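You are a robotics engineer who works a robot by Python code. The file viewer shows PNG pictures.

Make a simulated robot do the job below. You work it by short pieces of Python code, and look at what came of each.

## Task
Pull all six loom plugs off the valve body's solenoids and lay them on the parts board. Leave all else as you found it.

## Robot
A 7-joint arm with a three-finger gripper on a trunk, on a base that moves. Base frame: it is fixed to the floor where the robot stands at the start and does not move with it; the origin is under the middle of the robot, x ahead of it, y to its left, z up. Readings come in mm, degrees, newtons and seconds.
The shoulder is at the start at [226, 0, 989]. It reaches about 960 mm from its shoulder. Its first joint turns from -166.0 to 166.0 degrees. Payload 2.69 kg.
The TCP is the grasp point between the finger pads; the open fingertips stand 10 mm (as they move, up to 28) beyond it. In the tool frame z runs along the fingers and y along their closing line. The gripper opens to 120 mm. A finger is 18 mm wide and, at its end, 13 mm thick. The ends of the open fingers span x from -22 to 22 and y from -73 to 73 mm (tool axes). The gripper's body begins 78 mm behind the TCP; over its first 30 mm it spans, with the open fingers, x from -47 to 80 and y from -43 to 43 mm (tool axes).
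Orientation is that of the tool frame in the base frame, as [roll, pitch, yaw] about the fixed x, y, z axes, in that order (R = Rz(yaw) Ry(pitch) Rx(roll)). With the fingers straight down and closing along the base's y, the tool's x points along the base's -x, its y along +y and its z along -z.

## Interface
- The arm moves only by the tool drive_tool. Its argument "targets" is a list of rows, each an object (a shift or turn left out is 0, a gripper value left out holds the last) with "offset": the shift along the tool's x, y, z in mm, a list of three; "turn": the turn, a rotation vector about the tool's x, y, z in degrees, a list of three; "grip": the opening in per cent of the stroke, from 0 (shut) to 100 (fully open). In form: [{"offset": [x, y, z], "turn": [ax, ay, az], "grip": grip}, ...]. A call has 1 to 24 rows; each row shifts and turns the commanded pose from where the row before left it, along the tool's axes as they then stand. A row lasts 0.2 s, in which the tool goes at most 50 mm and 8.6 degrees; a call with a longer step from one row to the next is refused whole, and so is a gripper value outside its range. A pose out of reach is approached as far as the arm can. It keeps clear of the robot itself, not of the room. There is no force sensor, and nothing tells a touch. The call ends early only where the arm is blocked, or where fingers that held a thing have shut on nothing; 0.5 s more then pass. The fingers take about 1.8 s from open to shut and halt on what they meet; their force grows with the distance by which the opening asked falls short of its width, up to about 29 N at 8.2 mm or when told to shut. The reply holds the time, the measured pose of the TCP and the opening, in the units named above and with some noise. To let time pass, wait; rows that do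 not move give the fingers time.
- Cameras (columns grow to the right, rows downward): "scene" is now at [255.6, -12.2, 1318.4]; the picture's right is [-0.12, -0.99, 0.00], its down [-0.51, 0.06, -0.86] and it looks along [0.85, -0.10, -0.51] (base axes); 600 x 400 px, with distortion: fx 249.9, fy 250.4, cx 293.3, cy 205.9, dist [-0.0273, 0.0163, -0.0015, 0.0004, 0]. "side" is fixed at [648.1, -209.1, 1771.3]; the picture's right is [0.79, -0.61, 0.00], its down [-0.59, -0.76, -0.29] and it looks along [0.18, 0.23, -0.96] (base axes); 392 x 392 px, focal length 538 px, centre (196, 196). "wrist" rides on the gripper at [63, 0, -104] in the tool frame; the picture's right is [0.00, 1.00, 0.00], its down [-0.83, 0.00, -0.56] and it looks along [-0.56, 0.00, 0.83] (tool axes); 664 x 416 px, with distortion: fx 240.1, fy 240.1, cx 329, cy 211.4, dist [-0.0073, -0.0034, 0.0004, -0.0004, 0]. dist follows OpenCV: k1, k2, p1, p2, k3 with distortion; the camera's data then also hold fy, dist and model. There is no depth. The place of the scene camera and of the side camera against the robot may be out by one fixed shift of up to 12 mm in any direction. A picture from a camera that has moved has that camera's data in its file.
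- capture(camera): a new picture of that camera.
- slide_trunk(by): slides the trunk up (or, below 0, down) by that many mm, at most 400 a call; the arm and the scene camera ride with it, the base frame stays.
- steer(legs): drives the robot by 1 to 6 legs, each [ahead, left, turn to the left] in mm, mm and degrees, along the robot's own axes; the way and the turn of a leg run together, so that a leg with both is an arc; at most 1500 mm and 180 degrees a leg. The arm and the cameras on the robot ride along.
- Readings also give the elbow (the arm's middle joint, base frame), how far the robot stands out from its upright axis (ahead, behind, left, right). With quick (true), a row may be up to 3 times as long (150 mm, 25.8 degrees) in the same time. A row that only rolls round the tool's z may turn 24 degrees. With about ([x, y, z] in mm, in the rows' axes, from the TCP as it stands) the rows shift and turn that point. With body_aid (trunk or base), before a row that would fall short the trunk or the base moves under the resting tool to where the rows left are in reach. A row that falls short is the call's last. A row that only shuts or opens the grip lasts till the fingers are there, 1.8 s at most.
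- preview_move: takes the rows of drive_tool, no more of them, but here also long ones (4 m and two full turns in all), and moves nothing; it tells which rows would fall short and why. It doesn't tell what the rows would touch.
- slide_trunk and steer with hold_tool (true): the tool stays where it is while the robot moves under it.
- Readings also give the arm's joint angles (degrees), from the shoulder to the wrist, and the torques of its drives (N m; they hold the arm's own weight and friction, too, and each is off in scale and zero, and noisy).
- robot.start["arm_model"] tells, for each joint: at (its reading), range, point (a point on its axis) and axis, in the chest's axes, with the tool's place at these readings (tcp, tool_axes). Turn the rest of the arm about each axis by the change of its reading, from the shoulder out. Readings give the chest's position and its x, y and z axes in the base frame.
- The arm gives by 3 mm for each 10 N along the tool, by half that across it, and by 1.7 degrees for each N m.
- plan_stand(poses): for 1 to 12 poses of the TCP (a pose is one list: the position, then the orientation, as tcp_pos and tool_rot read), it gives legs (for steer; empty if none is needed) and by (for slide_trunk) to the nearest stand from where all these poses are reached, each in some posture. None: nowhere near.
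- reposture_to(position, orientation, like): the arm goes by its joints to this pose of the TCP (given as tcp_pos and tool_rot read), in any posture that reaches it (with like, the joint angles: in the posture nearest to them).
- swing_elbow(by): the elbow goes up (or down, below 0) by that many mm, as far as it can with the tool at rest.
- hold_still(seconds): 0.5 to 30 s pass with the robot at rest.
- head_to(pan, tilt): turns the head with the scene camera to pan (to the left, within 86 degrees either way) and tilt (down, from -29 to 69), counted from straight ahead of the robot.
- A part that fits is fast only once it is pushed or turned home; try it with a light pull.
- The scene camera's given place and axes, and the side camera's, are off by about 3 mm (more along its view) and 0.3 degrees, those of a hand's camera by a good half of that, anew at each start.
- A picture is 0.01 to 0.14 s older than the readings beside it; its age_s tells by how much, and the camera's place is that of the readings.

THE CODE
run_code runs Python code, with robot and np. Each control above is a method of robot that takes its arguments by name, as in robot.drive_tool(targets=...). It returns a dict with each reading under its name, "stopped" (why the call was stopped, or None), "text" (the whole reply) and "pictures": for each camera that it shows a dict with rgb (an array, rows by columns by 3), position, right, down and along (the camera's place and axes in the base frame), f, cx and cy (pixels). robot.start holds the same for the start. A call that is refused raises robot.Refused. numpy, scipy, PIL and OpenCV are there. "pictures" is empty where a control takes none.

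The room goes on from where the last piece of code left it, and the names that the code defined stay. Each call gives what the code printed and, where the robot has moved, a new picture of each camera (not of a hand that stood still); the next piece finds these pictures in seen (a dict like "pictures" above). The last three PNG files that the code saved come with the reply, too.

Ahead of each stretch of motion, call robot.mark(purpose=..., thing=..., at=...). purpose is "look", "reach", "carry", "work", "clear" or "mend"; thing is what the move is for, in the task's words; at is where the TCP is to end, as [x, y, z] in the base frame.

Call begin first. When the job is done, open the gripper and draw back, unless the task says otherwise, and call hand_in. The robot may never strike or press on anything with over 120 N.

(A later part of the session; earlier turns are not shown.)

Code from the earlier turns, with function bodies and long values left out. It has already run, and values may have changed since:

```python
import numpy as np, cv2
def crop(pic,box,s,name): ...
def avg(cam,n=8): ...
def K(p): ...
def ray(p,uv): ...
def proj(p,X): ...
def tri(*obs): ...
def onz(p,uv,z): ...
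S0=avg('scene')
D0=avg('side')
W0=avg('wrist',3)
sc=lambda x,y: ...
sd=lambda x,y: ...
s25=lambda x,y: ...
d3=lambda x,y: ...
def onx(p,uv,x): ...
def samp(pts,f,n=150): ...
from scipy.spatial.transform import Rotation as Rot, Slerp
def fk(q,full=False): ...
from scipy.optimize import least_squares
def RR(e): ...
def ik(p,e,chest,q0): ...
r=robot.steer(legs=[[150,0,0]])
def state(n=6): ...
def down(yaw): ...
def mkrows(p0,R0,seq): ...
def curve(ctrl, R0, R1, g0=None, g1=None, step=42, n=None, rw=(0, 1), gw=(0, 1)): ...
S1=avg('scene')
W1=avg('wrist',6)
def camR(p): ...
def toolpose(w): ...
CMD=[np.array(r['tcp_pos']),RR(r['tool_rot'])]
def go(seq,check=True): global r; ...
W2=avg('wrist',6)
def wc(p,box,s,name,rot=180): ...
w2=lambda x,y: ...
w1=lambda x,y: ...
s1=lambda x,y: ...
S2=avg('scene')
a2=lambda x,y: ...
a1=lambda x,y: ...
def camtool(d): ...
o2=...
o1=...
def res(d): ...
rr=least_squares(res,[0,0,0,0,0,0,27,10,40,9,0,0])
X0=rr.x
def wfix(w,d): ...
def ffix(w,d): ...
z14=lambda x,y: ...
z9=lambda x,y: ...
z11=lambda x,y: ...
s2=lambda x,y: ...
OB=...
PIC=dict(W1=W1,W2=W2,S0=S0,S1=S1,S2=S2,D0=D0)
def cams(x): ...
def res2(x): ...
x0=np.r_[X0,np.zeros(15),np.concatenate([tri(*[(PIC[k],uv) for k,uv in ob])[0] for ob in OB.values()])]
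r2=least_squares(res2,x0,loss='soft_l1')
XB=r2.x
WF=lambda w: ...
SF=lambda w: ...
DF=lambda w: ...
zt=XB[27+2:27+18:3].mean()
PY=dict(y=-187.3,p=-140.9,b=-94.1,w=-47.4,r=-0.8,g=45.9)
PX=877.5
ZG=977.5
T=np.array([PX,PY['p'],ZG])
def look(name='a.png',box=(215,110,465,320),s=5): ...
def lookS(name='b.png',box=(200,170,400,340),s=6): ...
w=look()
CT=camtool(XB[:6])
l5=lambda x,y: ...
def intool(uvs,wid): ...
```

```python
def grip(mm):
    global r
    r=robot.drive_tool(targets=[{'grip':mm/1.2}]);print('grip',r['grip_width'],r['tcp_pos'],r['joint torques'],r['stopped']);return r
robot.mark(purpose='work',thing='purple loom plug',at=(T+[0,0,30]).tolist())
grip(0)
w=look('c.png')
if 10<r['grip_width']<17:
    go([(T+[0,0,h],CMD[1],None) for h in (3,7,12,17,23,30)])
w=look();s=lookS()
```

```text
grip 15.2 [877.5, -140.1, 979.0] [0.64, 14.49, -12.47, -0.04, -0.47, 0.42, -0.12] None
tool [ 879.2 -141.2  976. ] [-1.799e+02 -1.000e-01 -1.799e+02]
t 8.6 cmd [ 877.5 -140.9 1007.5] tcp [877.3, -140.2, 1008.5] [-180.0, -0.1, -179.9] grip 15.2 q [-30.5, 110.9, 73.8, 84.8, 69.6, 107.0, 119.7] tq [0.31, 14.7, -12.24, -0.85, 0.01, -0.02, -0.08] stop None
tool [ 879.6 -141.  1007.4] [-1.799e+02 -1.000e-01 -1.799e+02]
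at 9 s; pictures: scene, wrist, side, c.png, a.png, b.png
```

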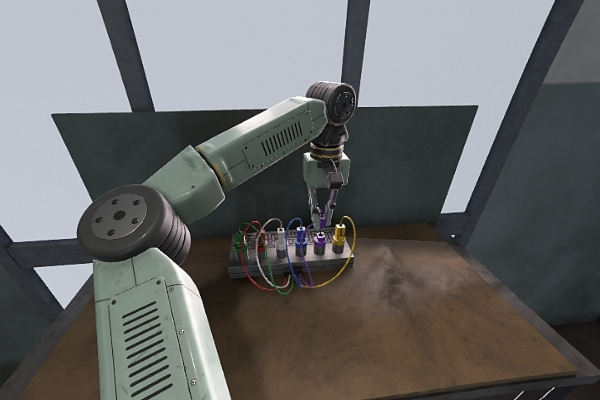

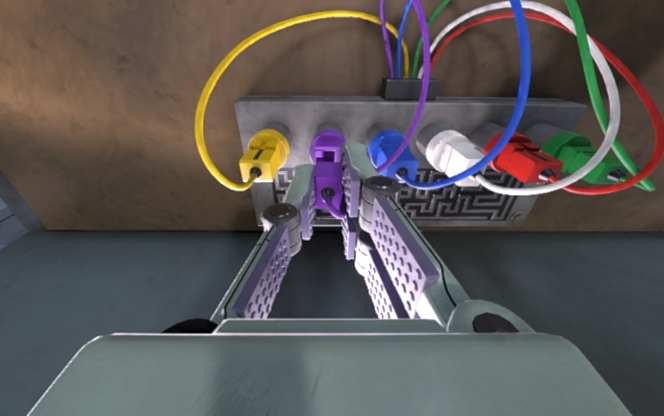

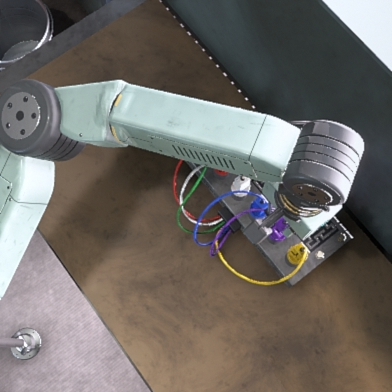

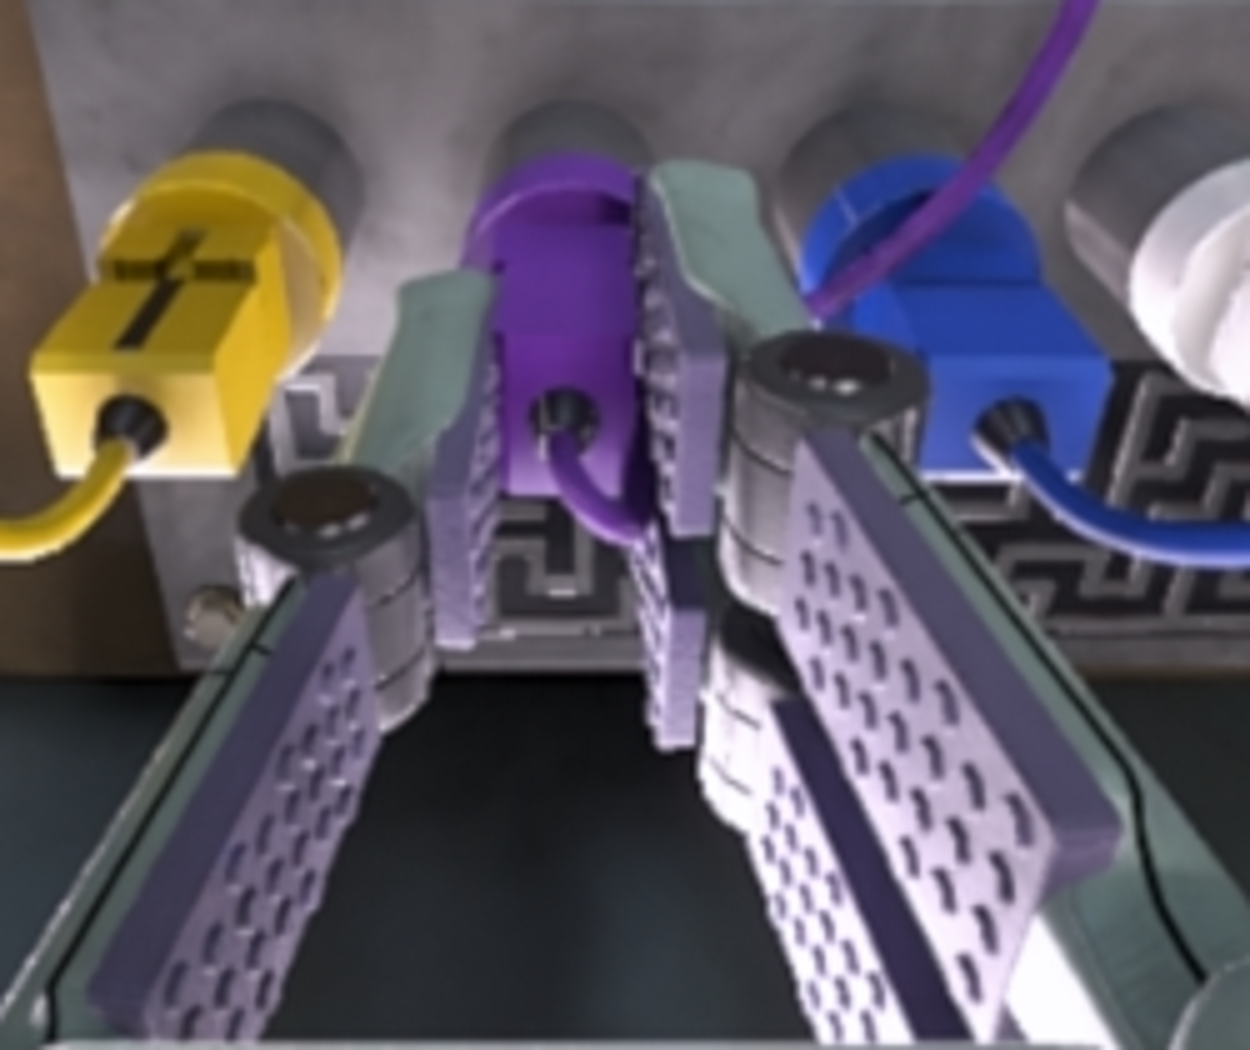

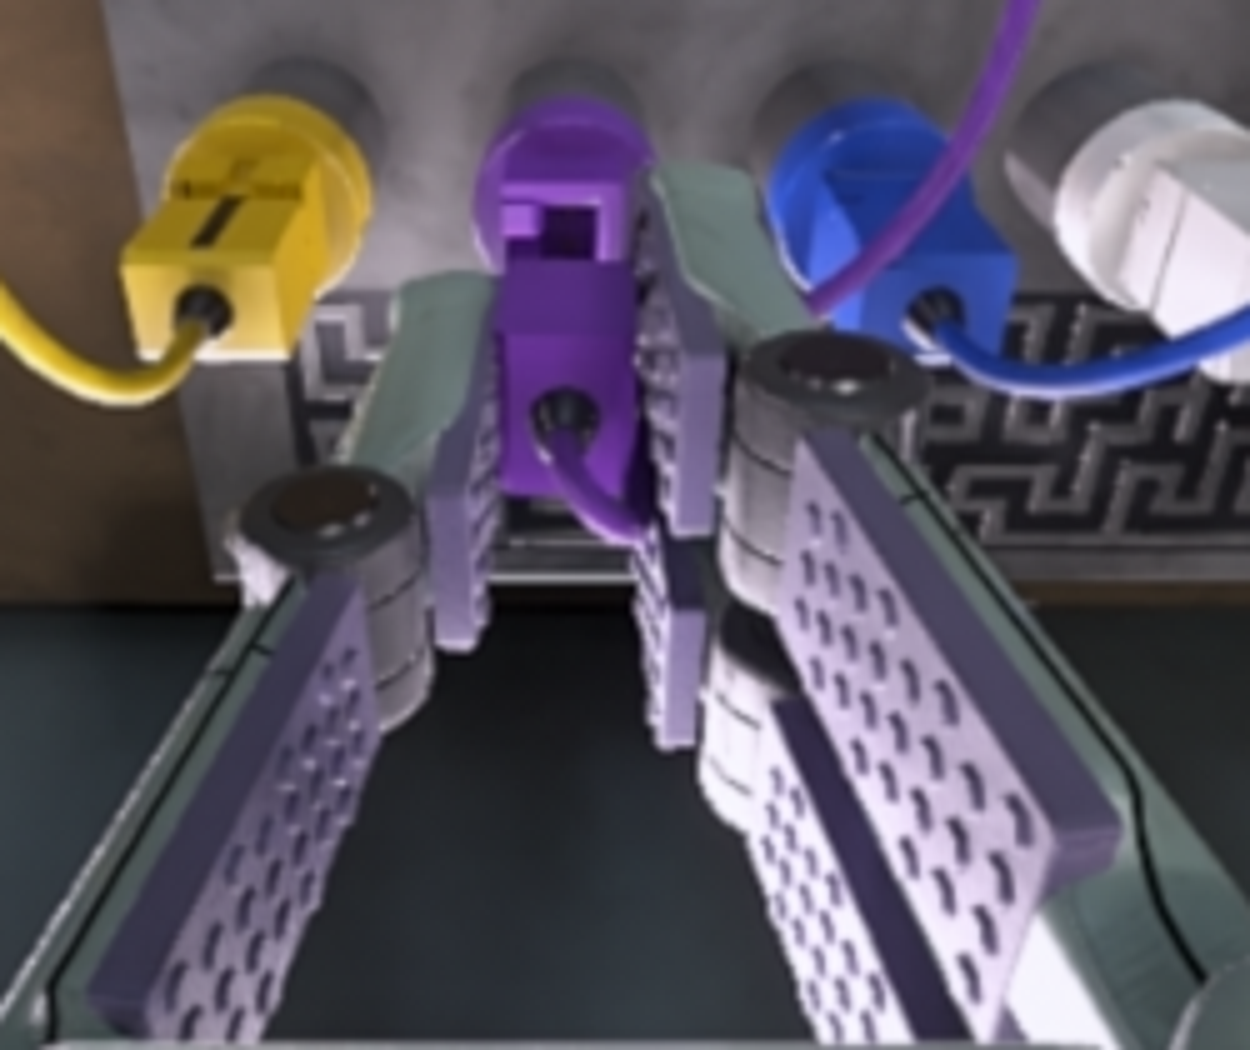

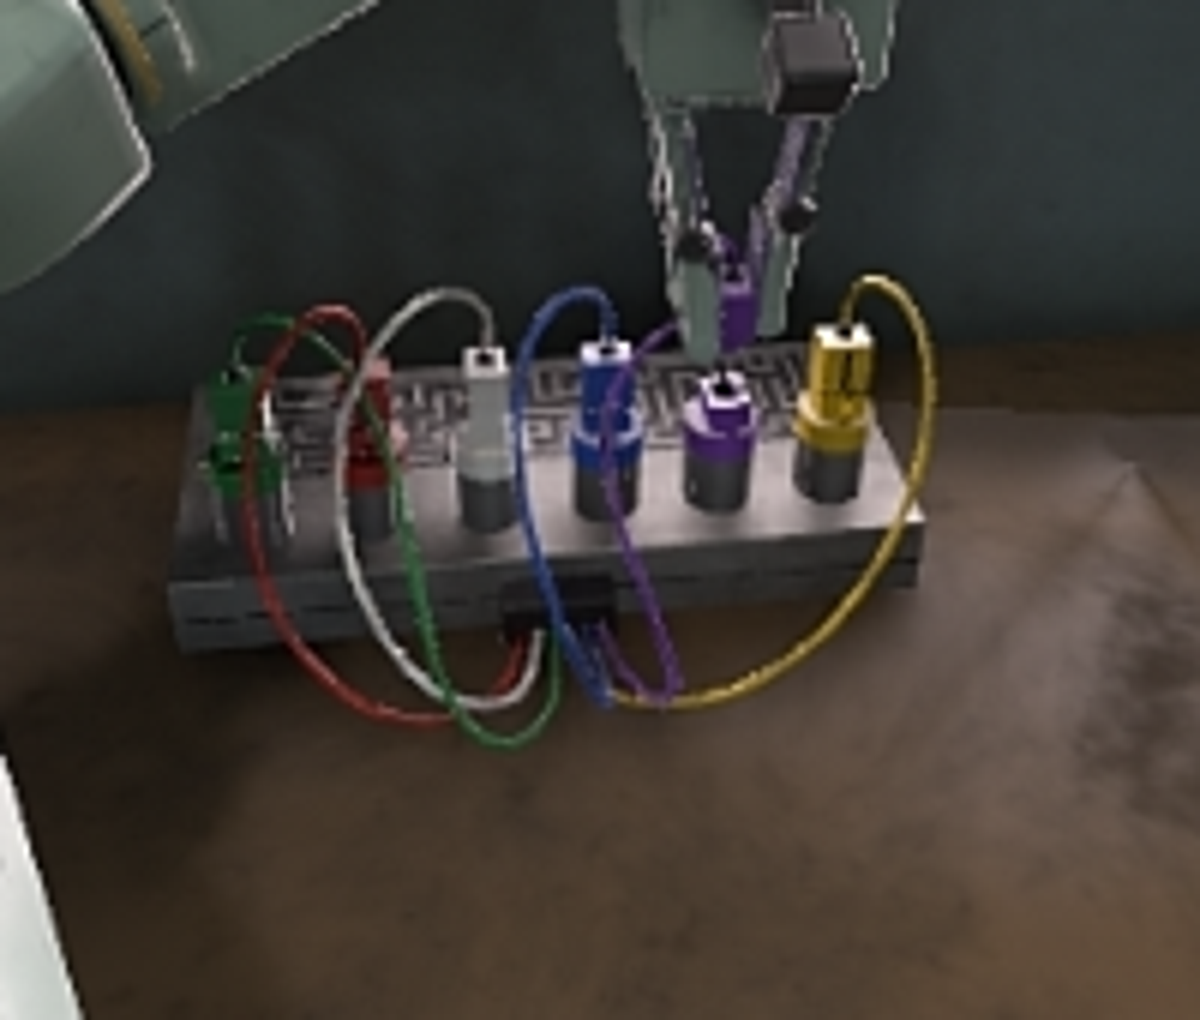

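```python
s=avg('scene',12)
im=(255*(s['rgb']/255.)**0.6).astype(np.uint8)
crop(im,(300,200,345,250),20,'a.png')
for z in (1002,979,974,970,966,949): print(z,((proj(SF(s),[877.5,-141,z])[0]+.5-[300,200])*20).round())
```

```text
1002 [437. 320.]
979 [425. 488.]
974 [422. 523.]
970 [420. 552.]
966 [418. 580.]
949 [410. 697.]
at 9 s; pictures: a.png
```

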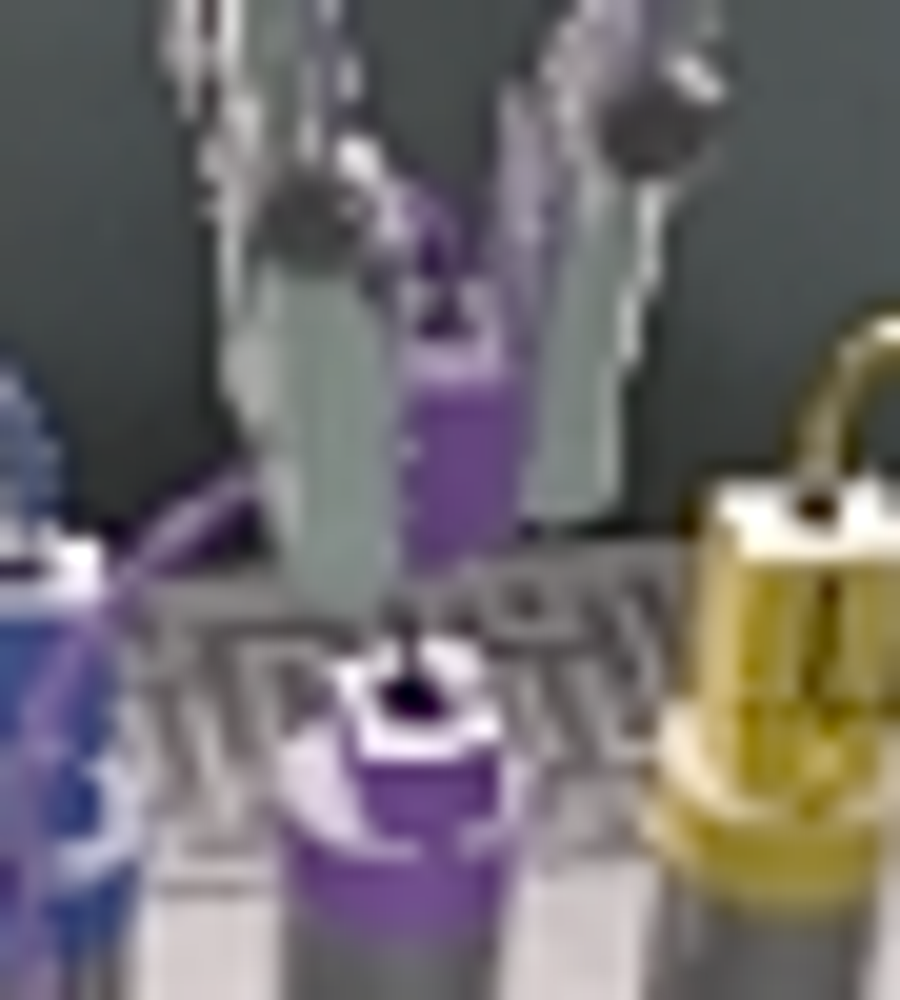

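```python
Q=np.array([692,-170,899.])
robot.mark(purpose='carry',thing='purple loom plug',at=Q.tolist())
go(curve([CMD[0],[800,-150,1015],[Q[0],Q[1],985],Q],CMD[1],down(180),step=32))
w=look(box=(132,40,532,330),s=3);s=lookS(box=(200,200,420,370))
```

```text
t 11.0 cmd [ 692. -170.  899.] tcp [690.4, -168.2, 898.1] [-180.0, -0.1, 180.0] grip 15.2 q [-39.4, 106.8, 73.2, 126.8, 66.5, 92.8, 89.6] tq [0.54, 10.02, -11.92, -1.8, 0.03, 0.04, -0.04] stop None
tool [ 692.2 -169.   896.3] [-179.9   -0.2 -179.9]
at 11 s; pictures: scene, wrist, side, a.png, b.png
```

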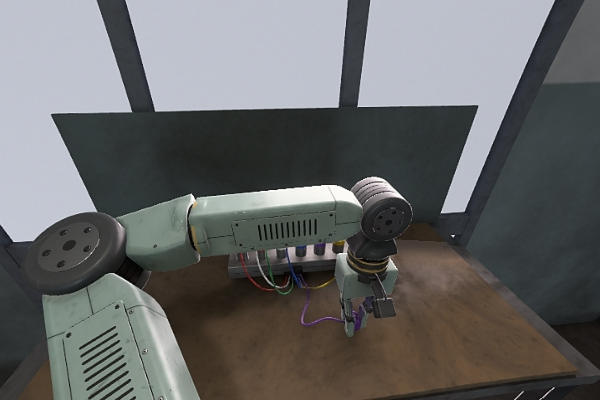

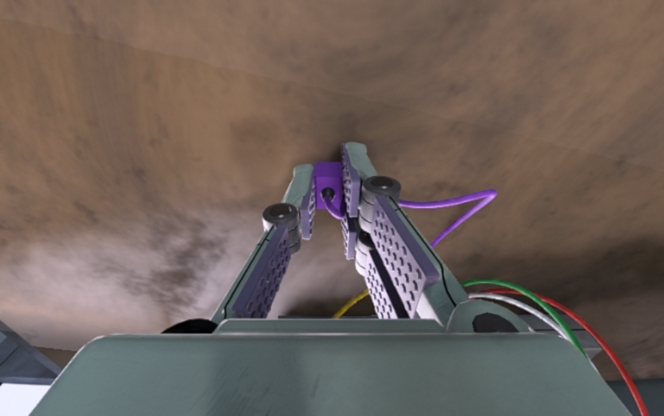

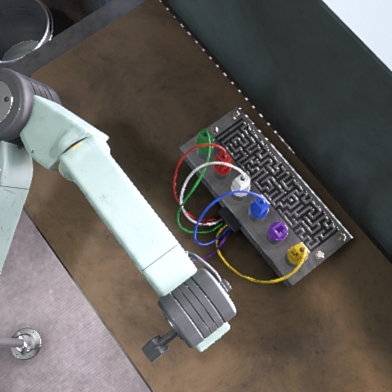

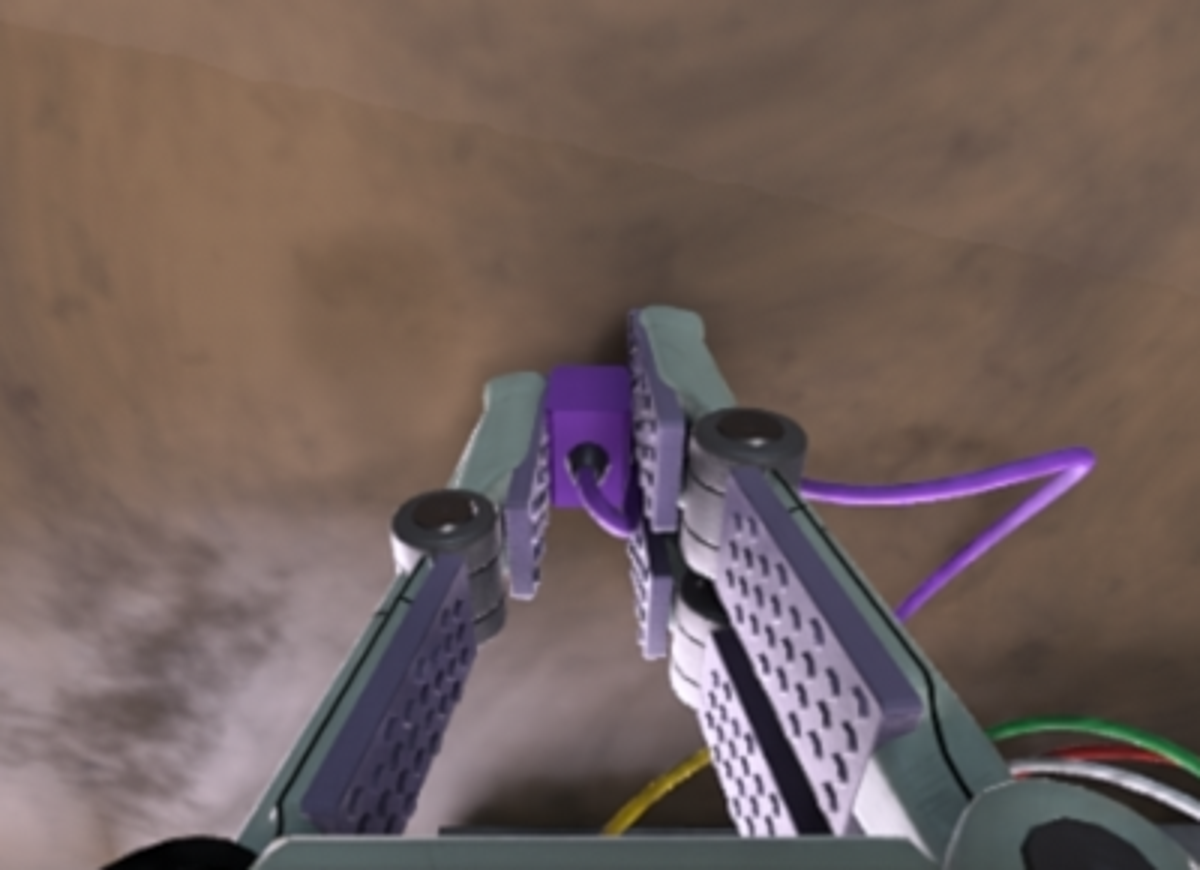

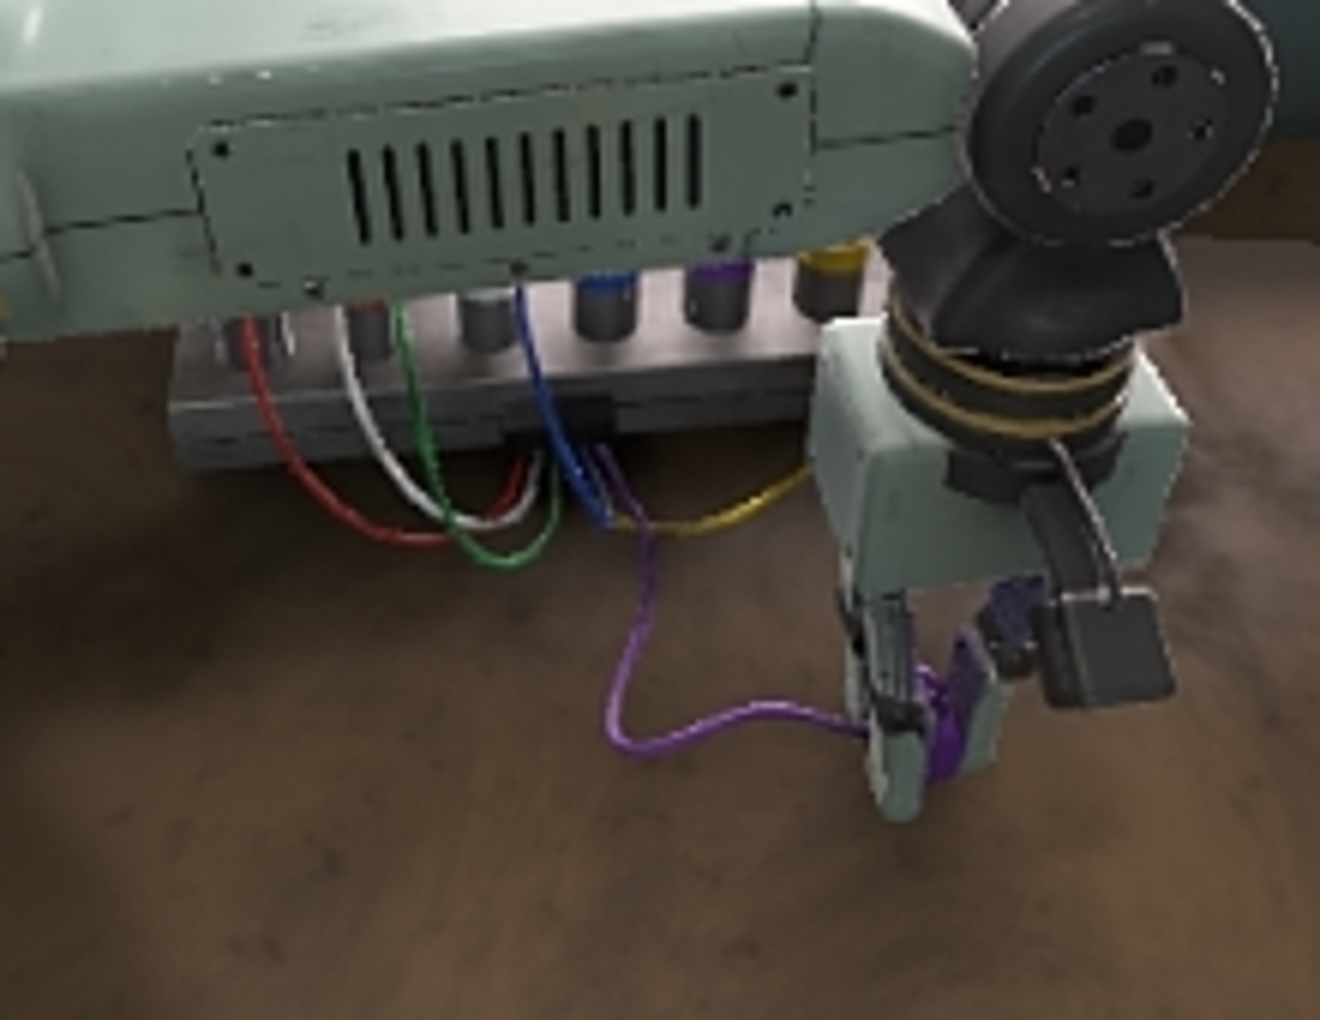

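```python
robot.mark(purpose='clear',thing='purple loom plug',at=(Q+[0,0,60]).tolist())
grip(60)
w=look('c.png',box=(132,40,532,330),s=3)
go(curve([Q,Q+[0,0,60]],CMD[1],down(180),step=25))
w=look(box=(132,40,532,330),s=3);s=lookS(box=(200,200,420,370))
```

```text
grip 60.3 [690.9, -168.4, 898.3] [0.33, 10.04, -11.26, -1.74, 0.0, 0.08, -0.09] None
tool [ 692.7 -169.1  896.5] [-1.799e+02 -1.000e-01 -1.799e+02]
t 13.6 cmd [ 692. -170.  959.] tcp [692.1, -167.2, 958.5] [-180.0, -0.1, 180.0] grip 60.3 q [-39.5, 110.7, 66.6, 121.7, 59.9, 97.5, 91.5] tq [1.05, 9.56, -10.57, -2.2, 0.04, 0.17, -0.11] stop None
tool [ 693.4 -168.8  956.5] [-1.799e+02 -1.000e-01 -1.799e+02]
at 14 s; pictures: scene, wrist, side, c.png, a.png, b.png
```

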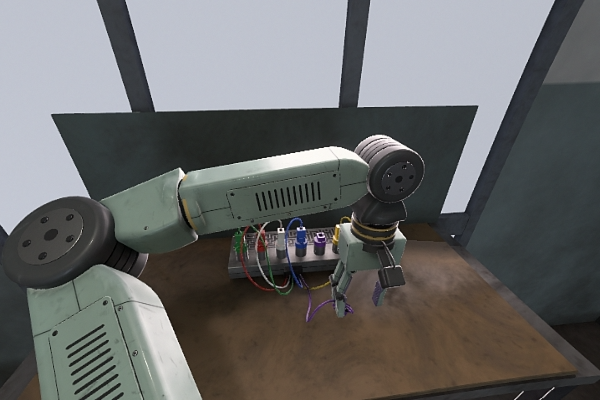

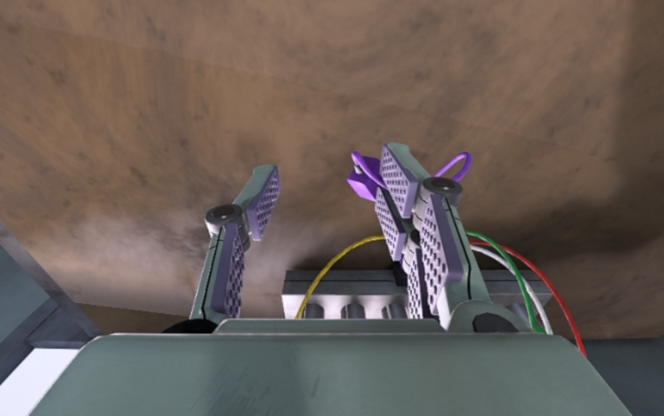

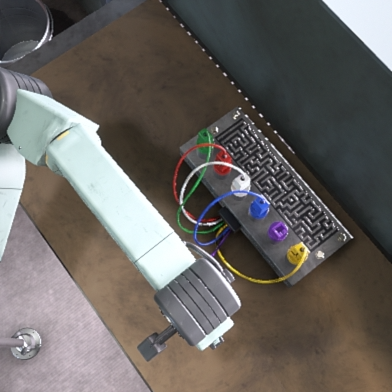

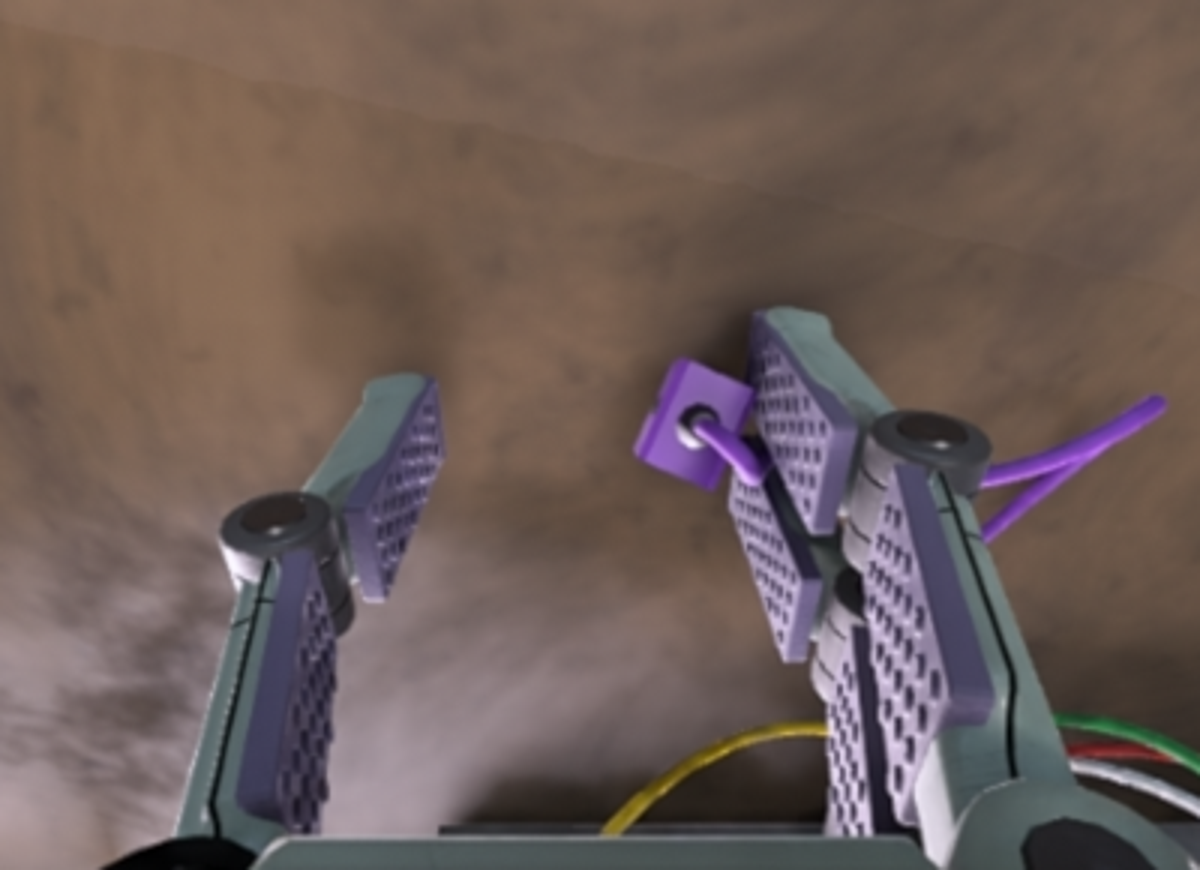

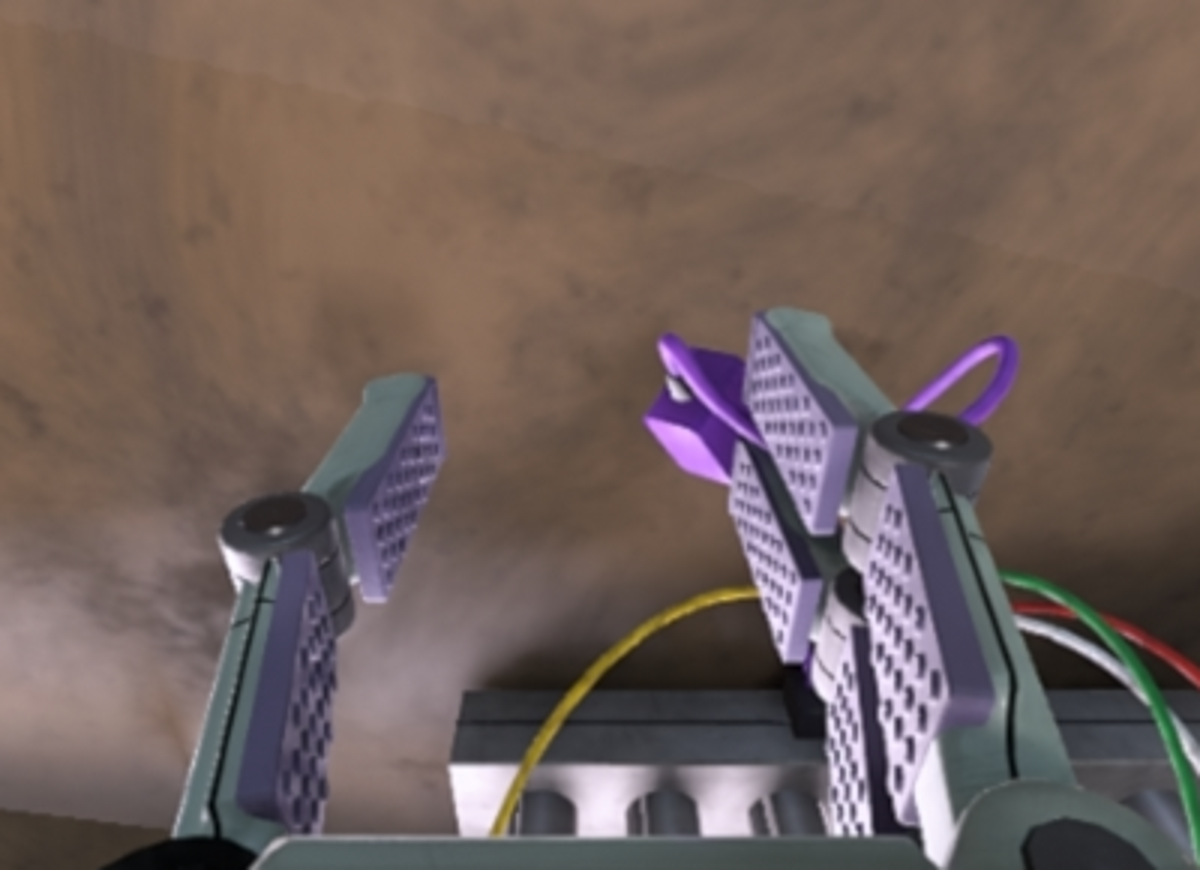

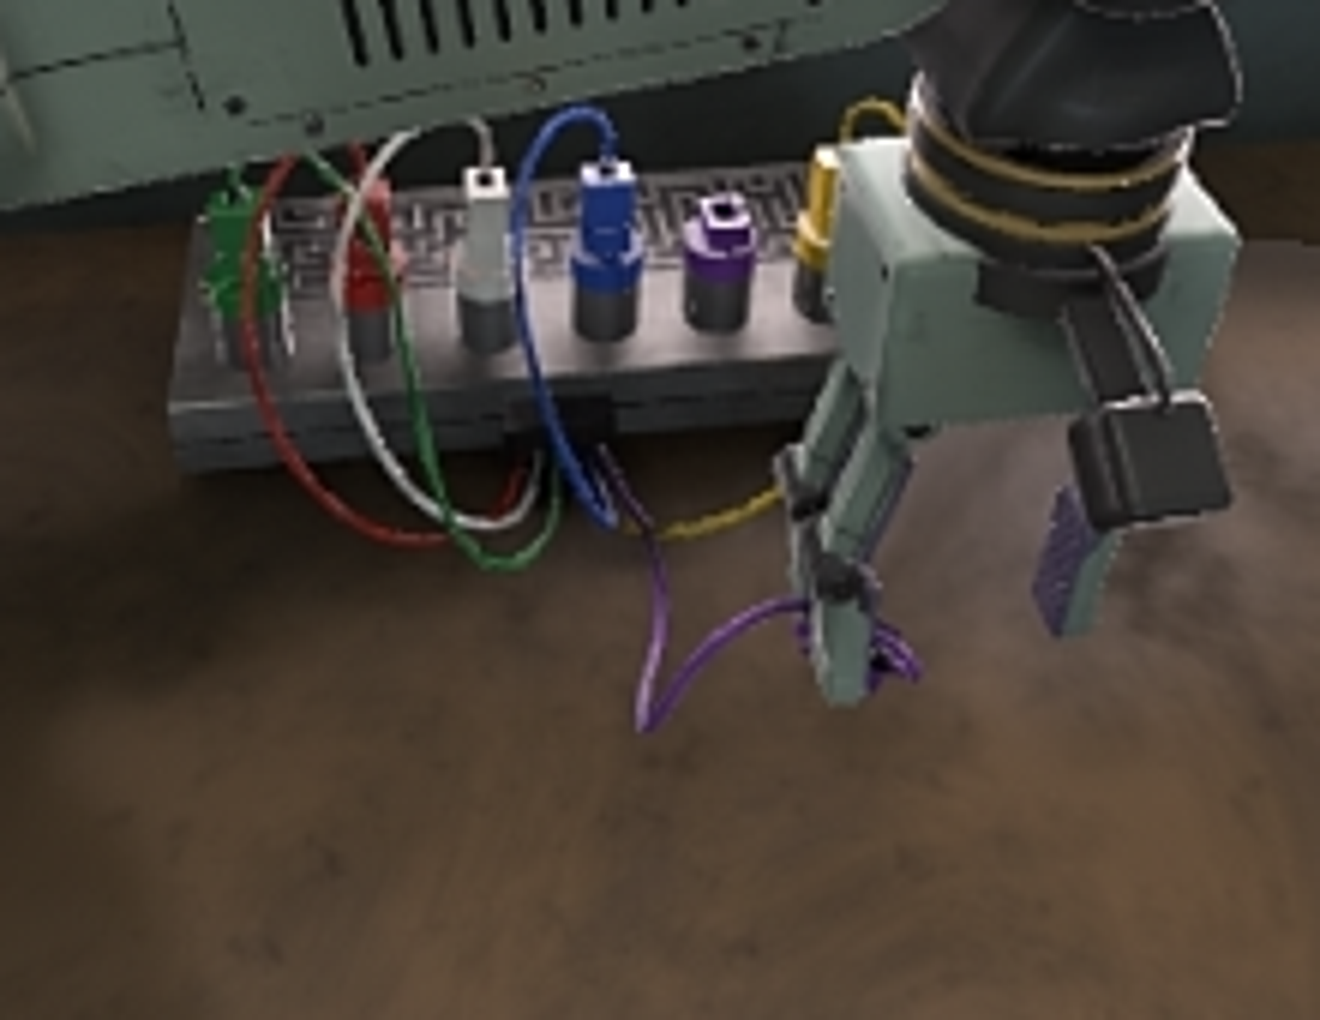

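```python
w=avg('wrist',6);s=avg('scene',8)
crop(w,(330,125,490,265),8,'a.png');crop(s,(290,270,370,335),15,'b.png')
l3=lambda x,y:(132+x/3-.5,40+y/3-.5);s6=lambda x,y:(200+x/6-.5,200+y/6-.5)
print(tri((WF(w),l3(678,388)),(SF(s),s6(878,665))),tri((WF(w),l3(668,342)),(SF(s),s6(916,676))),tri((WF(w),l3(1003,343)),(SF(s),s6(645,725))))
def ony(p,uv,y):
    o,v=ray(p,uv);return (o+v*(y-o[1])/v[1]).round(1)
print(onx(CT,l3(762,440),0),onx(CT,l3(765,468),0))
```

```text
(array([ 691.8, -150.2,  917.5]), [0.5, 0.5]) (array([ 675.9, -154.8,  933.1]), [0.4, 0.4]) (array([684.4, -78.3, 910.9]), [0.1, 0.1])
[ 0.  32.8 16.8] [ 0.  31.2  6.1]
at 14 s; pictures: a.png, b.png
```

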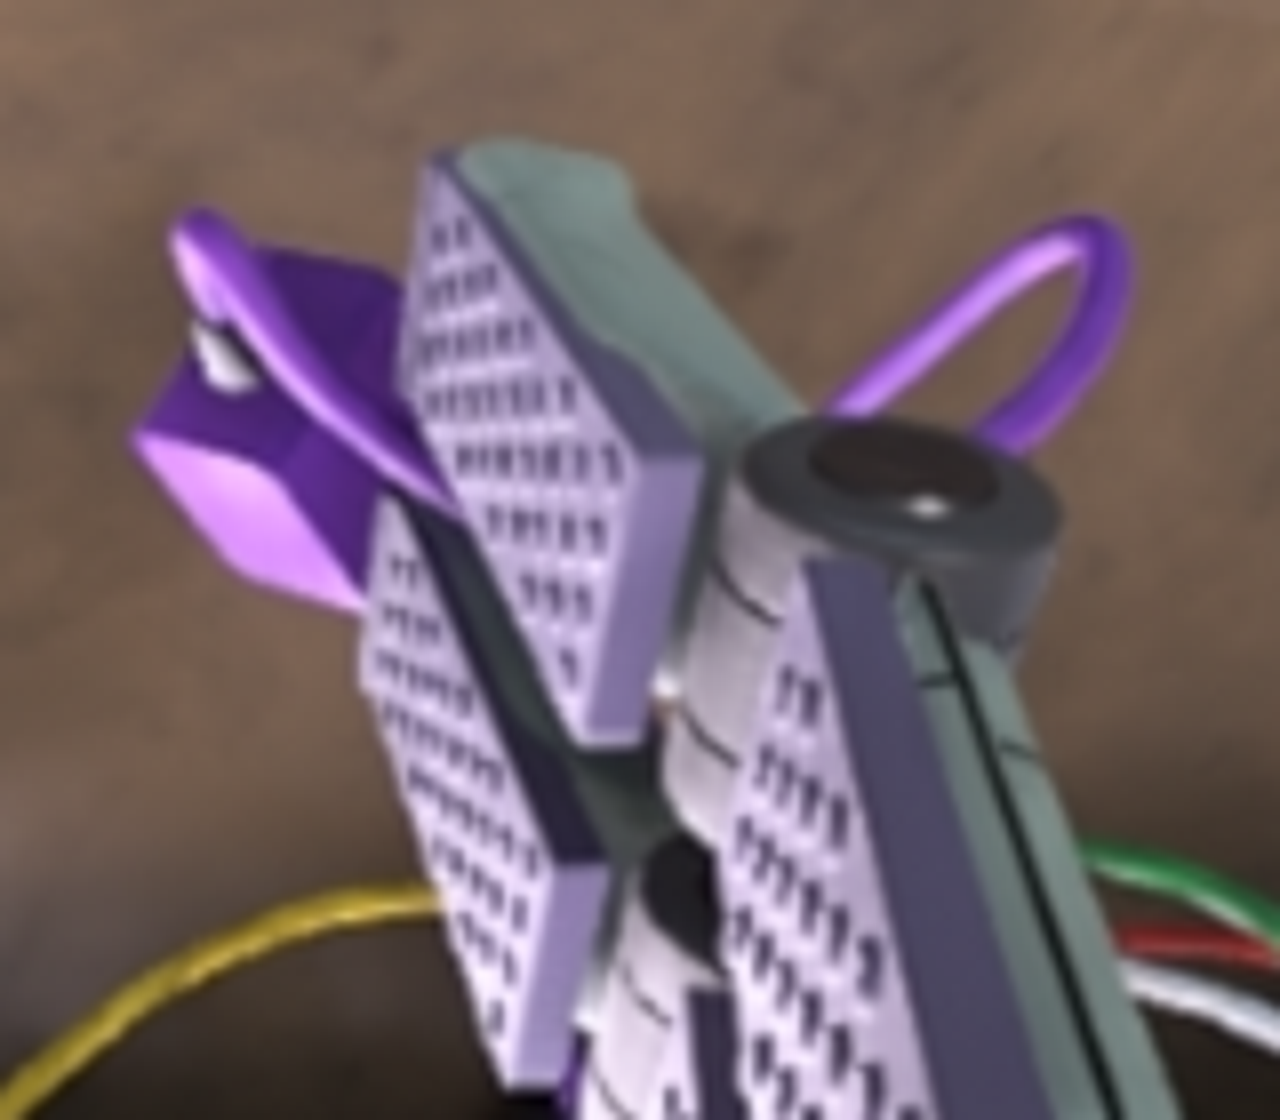

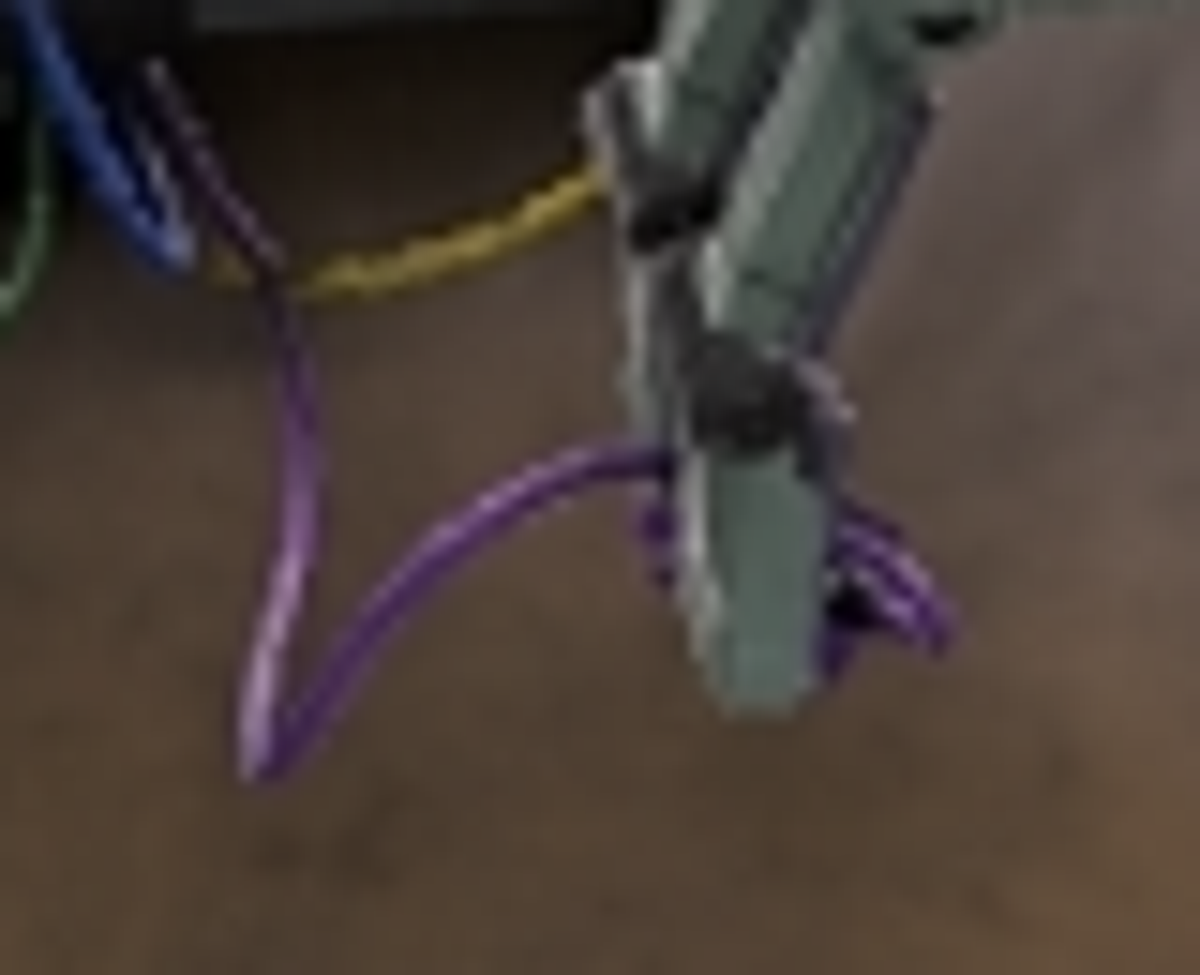

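```python
Q2=np.array([700,-180,922.])
robot.mark(purpose='mend',thing='purple loom plug',at=Q2.tolist())
go(curve([CMD[0],Q2],CMD[1],down(145),step=25))
w=look(box=(232,90,532,310),s=4);s=lookS(box=(270,250,390,350),s=10)
```

```text
t 15.3 cmd [ 700. -180.  922.] tcp [699.1, -178.1, 921.9] [-179.9, -0.1, 144.5] grip 60.3 q [-35.0, 102.3, 68.6, 122.8, 67.7, 100.6, 123.2] tq [1.13, 11.05, -11.48, -1.6, -0.04, 0.14, -0.15] stop None
tool [ 699.7 -181.7  923. ] [-179.8   -0.2  144.7]
at 15 s; pictures: scene, wrist, side, a.png, b.png
```

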